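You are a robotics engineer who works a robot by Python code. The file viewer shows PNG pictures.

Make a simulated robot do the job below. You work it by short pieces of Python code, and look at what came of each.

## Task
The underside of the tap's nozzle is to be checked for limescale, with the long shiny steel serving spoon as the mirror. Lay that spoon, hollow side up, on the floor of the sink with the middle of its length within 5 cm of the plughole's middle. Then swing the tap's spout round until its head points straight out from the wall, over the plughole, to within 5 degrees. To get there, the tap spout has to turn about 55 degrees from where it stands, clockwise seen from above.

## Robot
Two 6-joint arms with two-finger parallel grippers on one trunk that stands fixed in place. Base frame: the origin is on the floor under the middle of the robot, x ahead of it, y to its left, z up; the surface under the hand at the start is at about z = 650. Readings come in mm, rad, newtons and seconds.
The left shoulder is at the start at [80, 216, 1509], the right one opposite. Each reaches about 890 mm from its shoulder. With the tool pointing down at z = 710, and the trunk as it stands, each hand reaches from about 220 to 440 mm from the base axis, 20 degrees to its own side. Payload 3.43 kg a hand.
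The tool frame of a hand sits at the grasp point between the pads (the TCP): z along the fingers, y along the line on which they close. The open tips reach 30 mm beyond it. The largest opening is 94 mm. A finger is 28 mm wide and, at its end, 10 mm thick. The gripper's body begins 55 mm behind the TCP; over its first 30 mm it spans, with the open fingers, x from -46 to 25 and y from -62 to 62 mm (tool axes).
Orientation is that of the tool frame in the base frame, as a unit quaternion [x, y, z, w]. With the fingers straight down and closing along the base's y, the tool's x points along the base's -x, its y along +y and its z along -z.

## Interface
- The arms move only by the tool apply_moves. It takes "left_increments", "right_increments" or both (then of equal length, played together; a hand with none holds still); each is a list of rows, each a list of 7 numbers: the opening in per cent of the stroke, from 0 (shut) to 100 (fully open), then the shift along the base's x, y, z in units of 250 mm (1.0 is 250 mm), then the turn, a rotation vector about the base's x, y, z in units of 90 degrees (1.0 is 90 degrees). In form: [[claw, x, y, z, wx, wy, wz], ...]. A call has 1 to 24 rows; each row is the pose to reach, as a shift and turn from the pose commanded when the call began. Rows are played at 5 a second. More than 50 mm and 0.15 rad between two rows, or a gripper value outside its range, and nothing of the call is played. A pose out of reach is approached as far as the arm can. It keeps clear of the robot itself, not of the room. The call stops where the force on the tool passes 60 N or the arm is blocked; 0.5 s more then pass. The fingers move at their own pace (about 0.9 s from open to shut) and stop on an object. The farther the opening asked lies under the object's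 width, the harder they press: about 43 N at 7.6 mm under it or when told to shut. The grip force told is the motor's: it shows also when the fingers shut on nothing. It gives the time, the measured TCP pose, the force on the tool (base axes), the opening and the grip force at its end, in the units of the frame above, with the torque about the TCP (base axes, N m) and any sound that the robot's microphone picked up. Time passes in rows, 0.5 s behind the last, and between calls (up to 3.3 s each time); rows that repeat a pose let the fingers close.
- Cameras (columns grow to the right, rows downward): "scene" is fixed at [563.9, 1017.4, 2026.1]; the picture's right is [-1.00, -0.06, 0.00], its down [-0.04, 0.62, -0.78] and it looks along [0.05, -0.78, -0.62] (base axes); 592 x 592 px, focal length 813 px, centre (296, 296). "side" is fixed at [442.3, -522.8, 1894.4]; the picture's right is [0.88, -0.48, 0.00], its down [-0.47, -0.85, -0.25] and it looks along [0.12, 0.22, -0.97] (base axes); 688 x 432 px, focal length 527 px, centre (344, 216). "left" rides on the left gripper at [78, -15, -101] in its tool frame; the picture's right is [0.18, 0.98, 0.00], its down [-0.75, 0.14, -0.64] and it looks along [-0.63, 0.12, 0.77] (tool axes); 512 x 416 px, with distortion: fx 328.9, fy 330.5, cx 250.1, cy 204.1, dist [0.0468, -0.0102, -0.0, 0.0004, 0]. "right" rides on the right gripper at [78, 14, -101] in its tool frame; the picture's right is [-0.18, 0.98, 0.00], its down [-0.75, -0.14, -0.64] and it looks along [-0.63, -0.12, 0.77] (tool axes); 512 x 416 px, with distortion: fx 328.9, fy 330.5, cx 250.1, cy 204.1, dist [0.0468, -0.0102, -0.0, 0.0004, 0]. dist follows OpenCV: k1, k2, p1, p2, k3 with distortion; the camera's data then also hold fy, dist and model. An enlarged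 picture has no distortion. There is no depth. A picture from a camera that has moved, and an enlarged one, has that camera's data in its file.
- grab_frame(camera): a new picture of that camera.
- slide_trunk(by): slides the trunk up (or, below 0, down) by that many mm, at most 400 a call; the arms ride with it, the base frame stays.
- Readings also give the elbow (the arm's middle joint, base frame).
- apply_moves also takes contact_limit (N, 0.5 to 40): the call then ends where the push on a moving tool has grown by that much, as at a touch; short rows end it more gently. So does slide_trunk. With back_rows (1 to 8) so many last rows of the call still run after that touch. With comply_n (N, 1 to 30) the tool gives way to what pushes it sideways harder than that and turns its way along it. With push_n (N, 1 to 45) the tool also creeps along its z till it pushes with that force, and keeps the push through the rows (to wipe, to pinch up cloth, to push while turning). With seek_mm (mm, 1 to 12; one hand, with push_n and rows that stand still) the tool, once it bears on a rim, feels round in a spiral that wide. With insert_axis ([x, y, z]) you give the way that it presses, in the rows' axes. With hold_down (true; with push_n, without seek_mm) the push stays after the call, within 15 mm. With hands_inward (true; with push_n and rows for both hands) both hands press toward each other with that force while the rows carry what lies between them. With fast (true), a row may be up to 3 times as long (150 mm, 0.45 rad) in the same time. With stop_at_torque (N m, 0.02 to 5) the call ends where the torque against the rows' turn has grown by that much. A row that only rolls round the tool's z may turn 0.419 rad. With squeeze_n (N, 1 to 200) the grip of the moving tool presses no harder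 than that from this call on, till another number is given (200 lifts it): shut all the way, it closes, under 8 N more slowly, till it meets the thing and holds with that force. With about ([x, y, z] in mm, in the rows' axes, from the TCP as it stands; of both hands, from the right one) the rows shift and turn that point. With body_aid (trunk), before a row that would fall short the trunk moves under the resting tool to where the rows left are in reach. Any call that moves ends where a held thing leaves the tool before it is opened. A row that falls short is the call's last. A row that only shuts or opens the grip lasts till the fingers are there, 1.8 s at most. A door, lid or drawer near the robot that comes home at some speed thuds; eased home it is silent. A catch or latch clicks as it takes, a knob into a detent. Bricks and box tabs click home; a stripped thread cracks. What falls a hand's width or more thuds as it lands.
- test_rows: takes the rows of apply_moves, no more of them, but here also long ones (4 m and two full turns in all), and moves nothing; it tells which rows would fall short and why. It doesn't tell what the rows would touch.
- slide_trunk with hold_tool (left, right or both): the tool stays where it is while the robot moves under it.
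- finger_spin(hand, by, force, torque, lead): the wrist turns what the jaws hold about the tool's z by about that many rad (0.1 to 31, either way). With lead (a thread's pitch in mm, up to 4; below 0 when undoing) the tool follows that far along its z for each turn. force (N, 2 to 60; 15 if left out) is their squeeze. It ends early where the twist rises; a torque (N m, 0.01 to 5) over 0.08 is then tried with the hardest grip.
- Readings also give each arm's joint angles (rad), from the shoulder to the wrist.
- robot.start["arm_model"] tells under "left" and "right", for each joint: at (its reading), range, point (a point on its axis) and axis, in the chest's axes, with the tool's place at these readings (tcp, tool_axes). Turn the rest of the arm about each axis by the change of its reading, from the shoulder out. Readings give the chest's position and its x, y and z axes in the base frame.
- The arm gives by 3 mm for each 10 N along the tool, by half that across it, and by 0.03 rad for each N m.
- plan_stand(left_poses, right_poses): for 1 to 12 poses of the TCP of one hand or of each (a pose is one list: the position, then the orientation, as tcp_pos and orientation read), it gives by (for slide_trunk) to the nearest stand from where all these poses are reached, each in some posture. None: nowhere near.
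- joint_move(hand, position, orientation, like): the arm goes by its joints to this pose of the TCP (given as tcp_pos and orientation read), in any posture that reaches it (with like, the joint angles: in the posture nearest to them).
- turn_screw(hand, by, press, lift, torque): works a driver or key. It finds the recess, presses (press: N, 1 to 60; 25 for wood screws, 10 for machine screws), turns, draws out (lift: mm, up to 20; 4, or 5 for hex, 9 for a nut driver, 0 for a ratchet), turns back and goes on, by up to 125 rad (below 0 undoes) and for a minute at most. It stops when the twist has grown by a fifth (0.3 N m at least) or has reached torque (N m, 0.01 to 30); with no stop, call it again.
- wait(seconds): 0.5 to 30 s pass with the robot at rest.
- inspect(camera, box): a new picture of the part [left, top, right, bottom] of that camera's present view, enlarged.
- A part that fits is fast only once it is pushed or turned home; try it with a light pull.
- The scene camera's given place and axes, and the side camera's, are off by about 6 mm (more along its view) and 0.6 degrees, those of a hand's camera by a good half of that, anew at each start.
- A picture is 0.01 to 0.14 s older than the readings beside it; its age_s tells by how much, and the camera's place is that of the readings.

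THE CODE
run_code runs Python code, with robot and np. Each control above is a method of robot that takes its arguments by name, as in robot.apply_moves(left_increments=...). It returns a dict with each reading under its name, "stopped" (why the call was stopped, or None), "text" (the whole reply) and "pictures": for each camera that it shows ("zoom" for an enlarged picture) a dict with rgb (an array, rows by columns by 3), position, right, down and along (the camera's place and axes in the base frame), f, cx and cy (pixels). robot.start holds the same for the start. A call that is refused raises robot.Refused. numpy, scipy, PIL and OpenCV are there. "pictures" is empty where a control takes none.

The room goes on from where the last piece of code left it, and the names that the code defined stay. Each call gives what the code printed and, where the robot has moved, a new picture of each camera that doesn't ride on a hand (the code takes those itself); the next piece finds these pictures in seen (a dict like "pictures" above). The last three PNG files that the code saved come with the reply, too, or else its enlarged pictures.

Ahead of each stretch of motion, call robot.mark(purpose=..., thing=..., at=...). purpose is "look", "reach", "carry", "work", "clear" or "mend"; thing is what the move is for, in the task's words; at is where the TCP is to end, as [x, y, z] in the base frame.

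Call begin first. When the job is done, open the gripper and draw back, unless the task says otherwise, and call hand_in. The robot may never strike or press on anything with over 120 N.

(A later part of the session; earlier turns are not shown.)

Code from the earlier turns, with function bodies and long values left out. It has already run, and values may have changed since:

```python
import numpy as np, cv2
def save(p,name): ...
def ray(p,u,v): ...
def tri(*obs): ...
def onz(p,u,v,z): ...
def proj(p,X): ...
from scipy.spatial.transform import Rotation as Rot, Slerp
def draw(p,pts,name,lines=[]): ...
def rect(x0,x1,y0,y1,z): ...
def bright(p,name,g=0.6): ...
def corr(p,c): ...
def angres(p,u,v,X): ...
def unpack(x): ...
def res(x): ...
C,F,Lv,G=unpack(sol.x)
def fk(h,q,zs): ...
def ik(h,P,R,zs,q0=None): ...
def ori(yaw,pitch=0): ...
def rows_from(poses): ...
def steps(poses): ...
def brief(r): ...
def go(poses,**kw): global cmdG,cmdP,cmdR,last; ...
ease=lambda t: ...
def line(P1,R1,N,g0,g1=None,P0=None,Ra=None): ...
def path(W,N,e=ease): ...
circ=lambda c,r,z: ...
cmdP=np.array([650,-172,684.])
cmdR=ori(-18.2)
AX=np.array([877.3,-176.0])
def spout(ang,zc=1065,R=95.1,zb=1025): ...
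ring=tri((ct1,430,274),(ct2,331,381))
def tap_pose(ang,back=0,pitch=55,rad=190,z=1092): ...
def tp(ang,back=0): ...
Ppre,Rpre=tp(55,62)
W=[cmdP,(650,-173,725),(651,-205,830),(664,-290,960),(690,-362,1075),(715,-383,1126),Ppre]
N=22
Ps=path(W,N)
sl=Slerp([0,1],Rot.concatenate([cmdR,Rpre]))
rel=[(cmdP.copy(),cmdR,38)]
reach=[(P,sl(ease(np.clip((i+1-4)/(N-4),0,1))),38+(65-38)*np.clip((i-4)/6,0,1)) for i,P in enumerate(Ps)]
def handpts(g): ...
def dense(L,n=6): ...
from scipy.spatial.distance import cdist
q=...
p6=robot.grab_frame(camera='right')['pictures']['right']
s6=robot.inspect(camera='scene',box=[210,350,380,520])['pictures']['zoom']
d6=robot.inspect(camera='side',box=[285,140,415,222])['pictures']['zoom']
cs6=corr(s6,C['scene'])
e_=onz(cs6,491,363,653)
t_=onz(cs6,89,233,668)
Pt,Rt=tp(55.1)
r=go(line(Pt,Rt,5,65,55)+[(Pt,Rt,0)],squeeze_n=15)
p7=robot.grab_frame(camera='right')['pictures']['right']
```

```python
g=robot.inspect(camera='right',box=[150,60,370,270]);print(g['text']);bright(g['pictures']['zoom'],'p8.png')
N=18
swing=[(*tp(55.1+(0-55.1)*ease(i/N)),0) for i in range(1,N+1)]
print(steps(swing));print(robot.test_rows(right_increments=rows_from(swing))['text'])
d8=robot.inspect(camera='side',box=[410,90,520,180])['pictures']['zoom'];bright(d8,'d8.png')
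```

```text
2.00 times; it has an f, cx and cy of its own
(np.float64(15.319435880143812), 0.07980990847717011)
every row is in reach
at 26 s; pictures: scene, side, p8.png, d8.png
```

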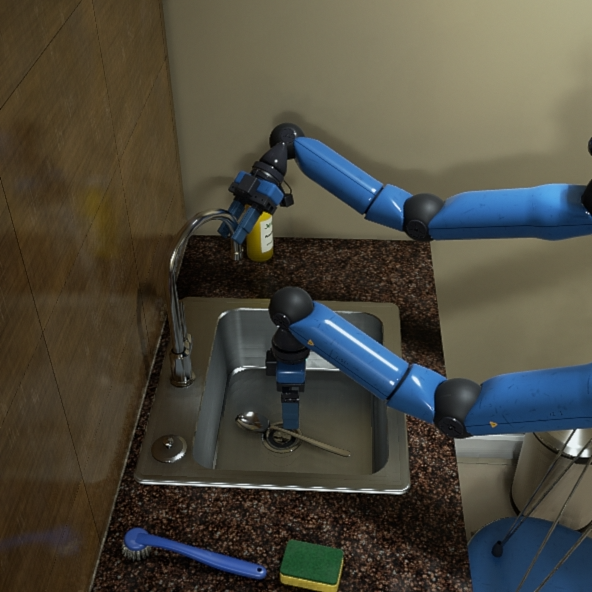

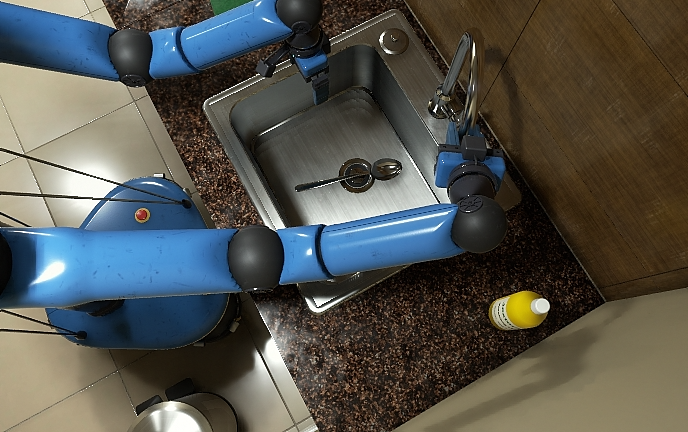

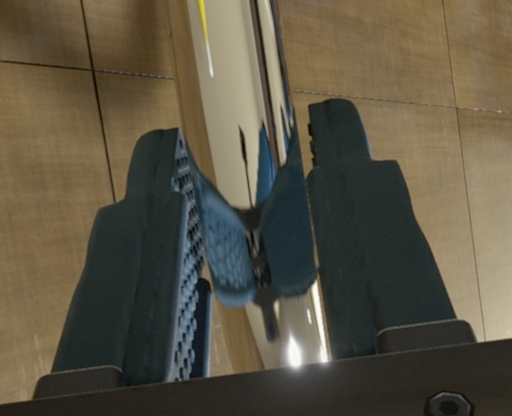

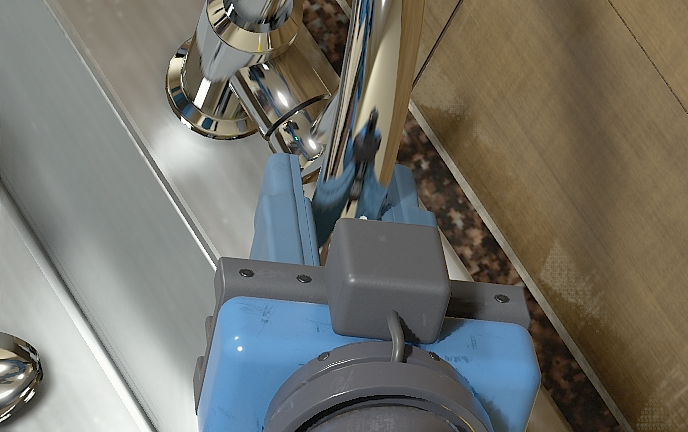

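```python
robot.mark(purpose='work',thing='tap spout',at=tp(0)[0].tolist())
r=go(swing)
t3=robot.inspect(camera='side',box=[340,20,520,150])['pictures']['zoom'];draw(corr(t3,C['side']),[],'t3.png',[spout(0,1077)])
p9=robot.grab_frame(camera='right')['pictures']['right'];draw(corr(p9,C['right']),[],'p9.png',[spout(0,1077)])
```

```text
time: 30.4
left_tcp_pos: [637.8, -23.3, 944.9]
left_orientation: [0.0, 1.0, 0.0, 0.0]
left_contact_force: [0.4, -0.9, -0.6]
left_ft_torque: [0.03, 0.0, 0.02]
left_opening: 94.1
left_grip_force: 0.1
left_joint angles: [-0.405, 0.878, 0.0, 1.122, 0.0, -2.0, 0.405]
left_elbow: [358.0, 94.1, 1050.4]
right_tcp_pos: [684.6, -175.4, 1103.8]
right_orientation: [0.003, 0.886, 0.0, 0.464]
right_contact_force: [-3.5, -0.6, -1.1]
right_ft_torque: [0.07, -0.02, -0.03]
right_opening: 26.7
right_grip_force: 11.2
right_joint angles: [-0.093, 0.593, 0.0, 1.97, -0.079, -1.602, 0.054]
right_elbow: [313.0, -195.9, 972.1]
right joints allow a turn about the tool's z of: [2.967, -2.967]
trunk travel left (down, up): [-585.0, 255.0]
chest position: [-0.3, 0.1, 1254.5]
chest axes: [[1.0, -0.0001, 0.0002], [0.0001, 1.0, 0.0002], [-0.0002, -0.0002, 1.0]]
at 30 s; pictures: scene, side, t3.png, p9.png
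```

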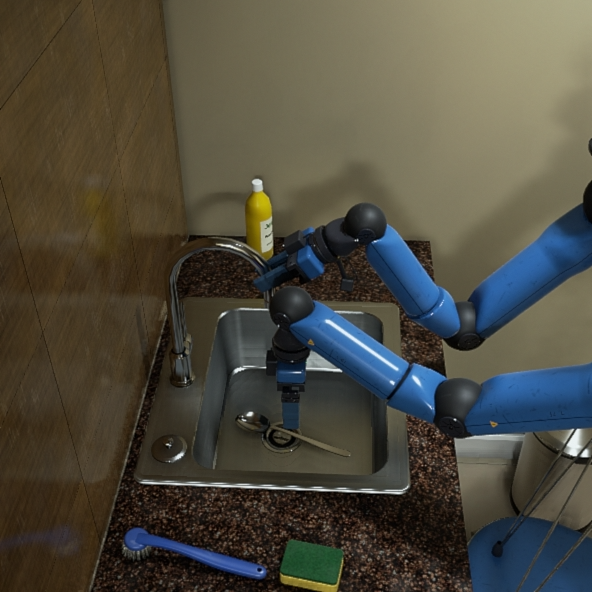

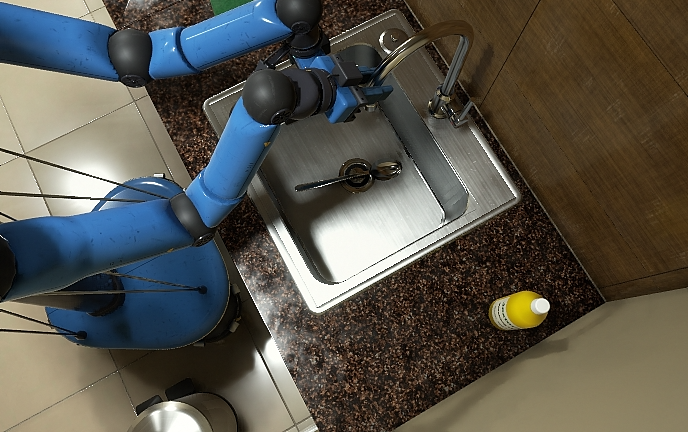

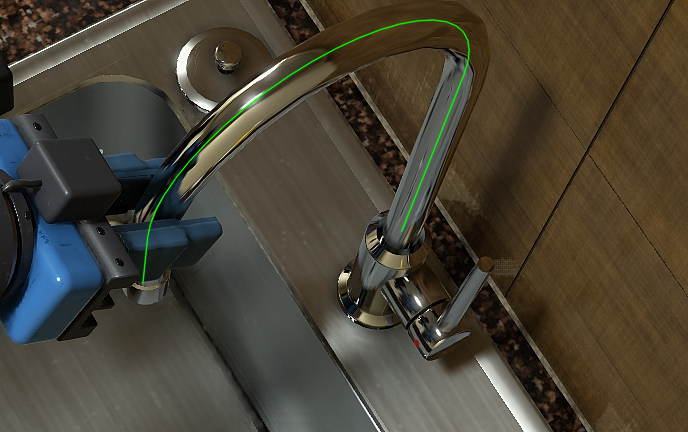

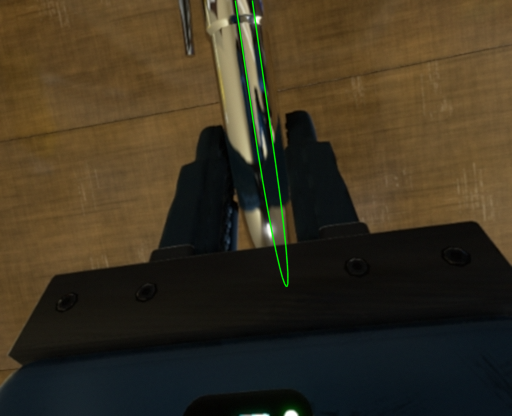

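```python
Pb=np.array([580,-176,1150.])
robot.mark(purpose='clear',thing='tap spout',at=Pb.tolist())
poses=[(cmdP.copy(),cmdR,75)]+line(Pb,cmdR,7,75,100)
t=robot.test_rows(right_increments=rows_from(poses))['text'];print(t)
assert 'every row' in t
r=go(poses)
t4=robot.inspect(camera='side',box=[280,10,520,215])['pictures']['zoom'];draw(corr(t4,C['side']),[],'t4.png',[spout(5,1077)[12:],spout(-5,1077)[12:]])
t5=robot.inspect(camera='scene',box=[140,215,400,475])['pictures']['zoom'];draw(corr(t5,C['scene']),[],'t5.png',[spout(0,1077)])
t6=robot.inspect(camera='side',box=[350,80,414,120])['pictures']['zoom'];draw(corr(t6,C['side']),[[AX[0]-189.7*np.cos(a),AX[1]-189.7*np.sin(a),1041.5] for a in np.radians([-5,0,5])],'t6.png')
```

```text
every row is in reach
time: 33.0
left_tcp_pos: [638.3, -23.2, 944.7]
left_orientation: [0.0, 1.0, 0.0, 0.0]
left_contact_force: [0.2, -0.5, -0.2]
left_ft_torque: [0.03, -0.02, 0.05]
left_opening: 94.1
left_grip_force: 0.1
left_joint angles: [-0.405, 0.878, 0.0, 1.122, 0.0, -2.0, 0.405]
left_elbow: [356.0, 97.2, 1050.7]
right_tcp_pos: [580.6, -173.2, 1148.6]
right_orientation: [0.0, 0.885, -0.001, 0.465]
right_contact_force: [0.3, 0.3, 0.2]
right_ft_torque: [0.02, 0.0, -0.02]
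right_opening: 93.9
right_grip_force: 0.1
right_joint angles: [-0.129, 0.559, 0.0, 2.342, -0.117, -1.939, 0.031]
right_elbow: [301.0, -188.2, 965.5]
right joints allow a turn about the tool's z of: [2.967, -2.967]
trunk travel left (down, up): [-585.0, 255.0]
chest position: [0.2, 0.2, 1254.5]
chest axes: [[1.0, 0.0, -0.0003], [0.0, 1.0, 0.0001], [0.0003, -0.0001, 1.0]]
at 33 s; pictures: scene, side, t4.png, t5.png, t6.png
```

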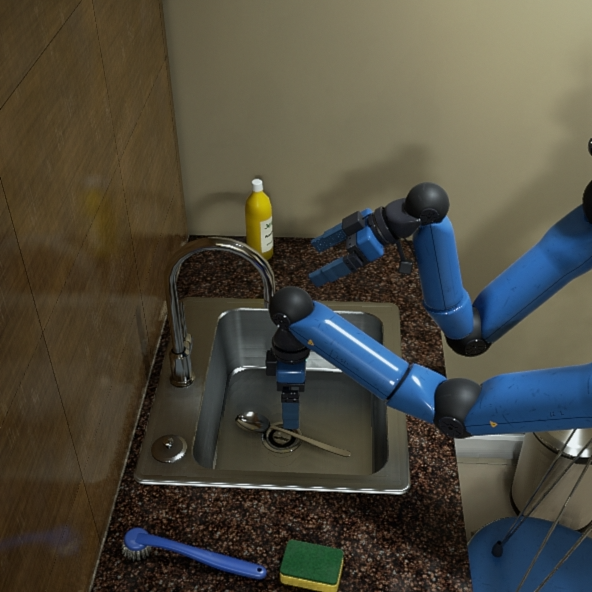

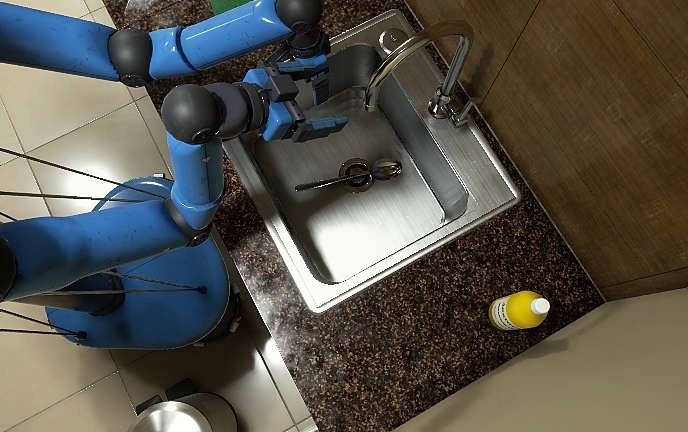

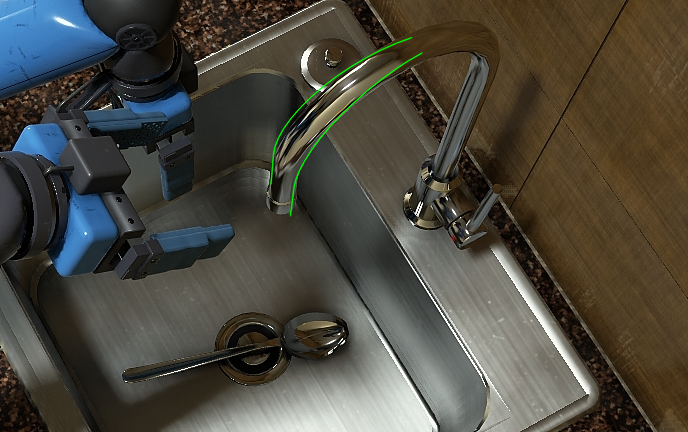

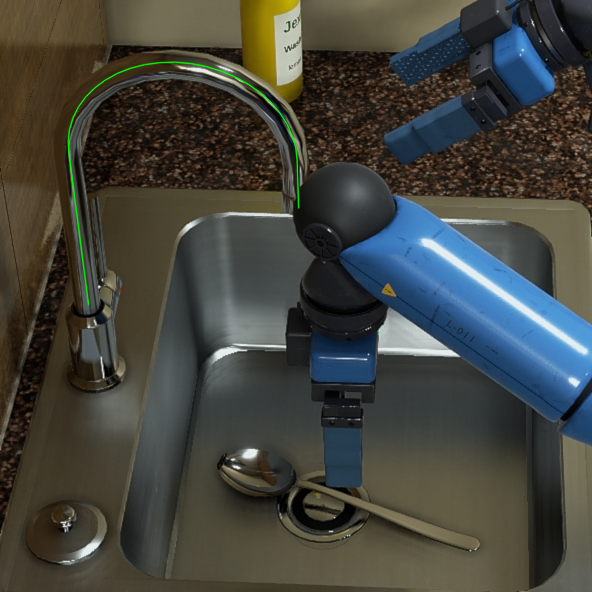

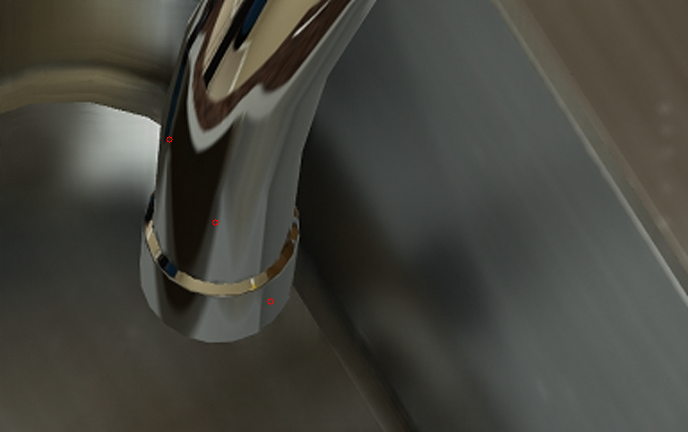

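Request:
hand_in()

```text
Handed in.
```

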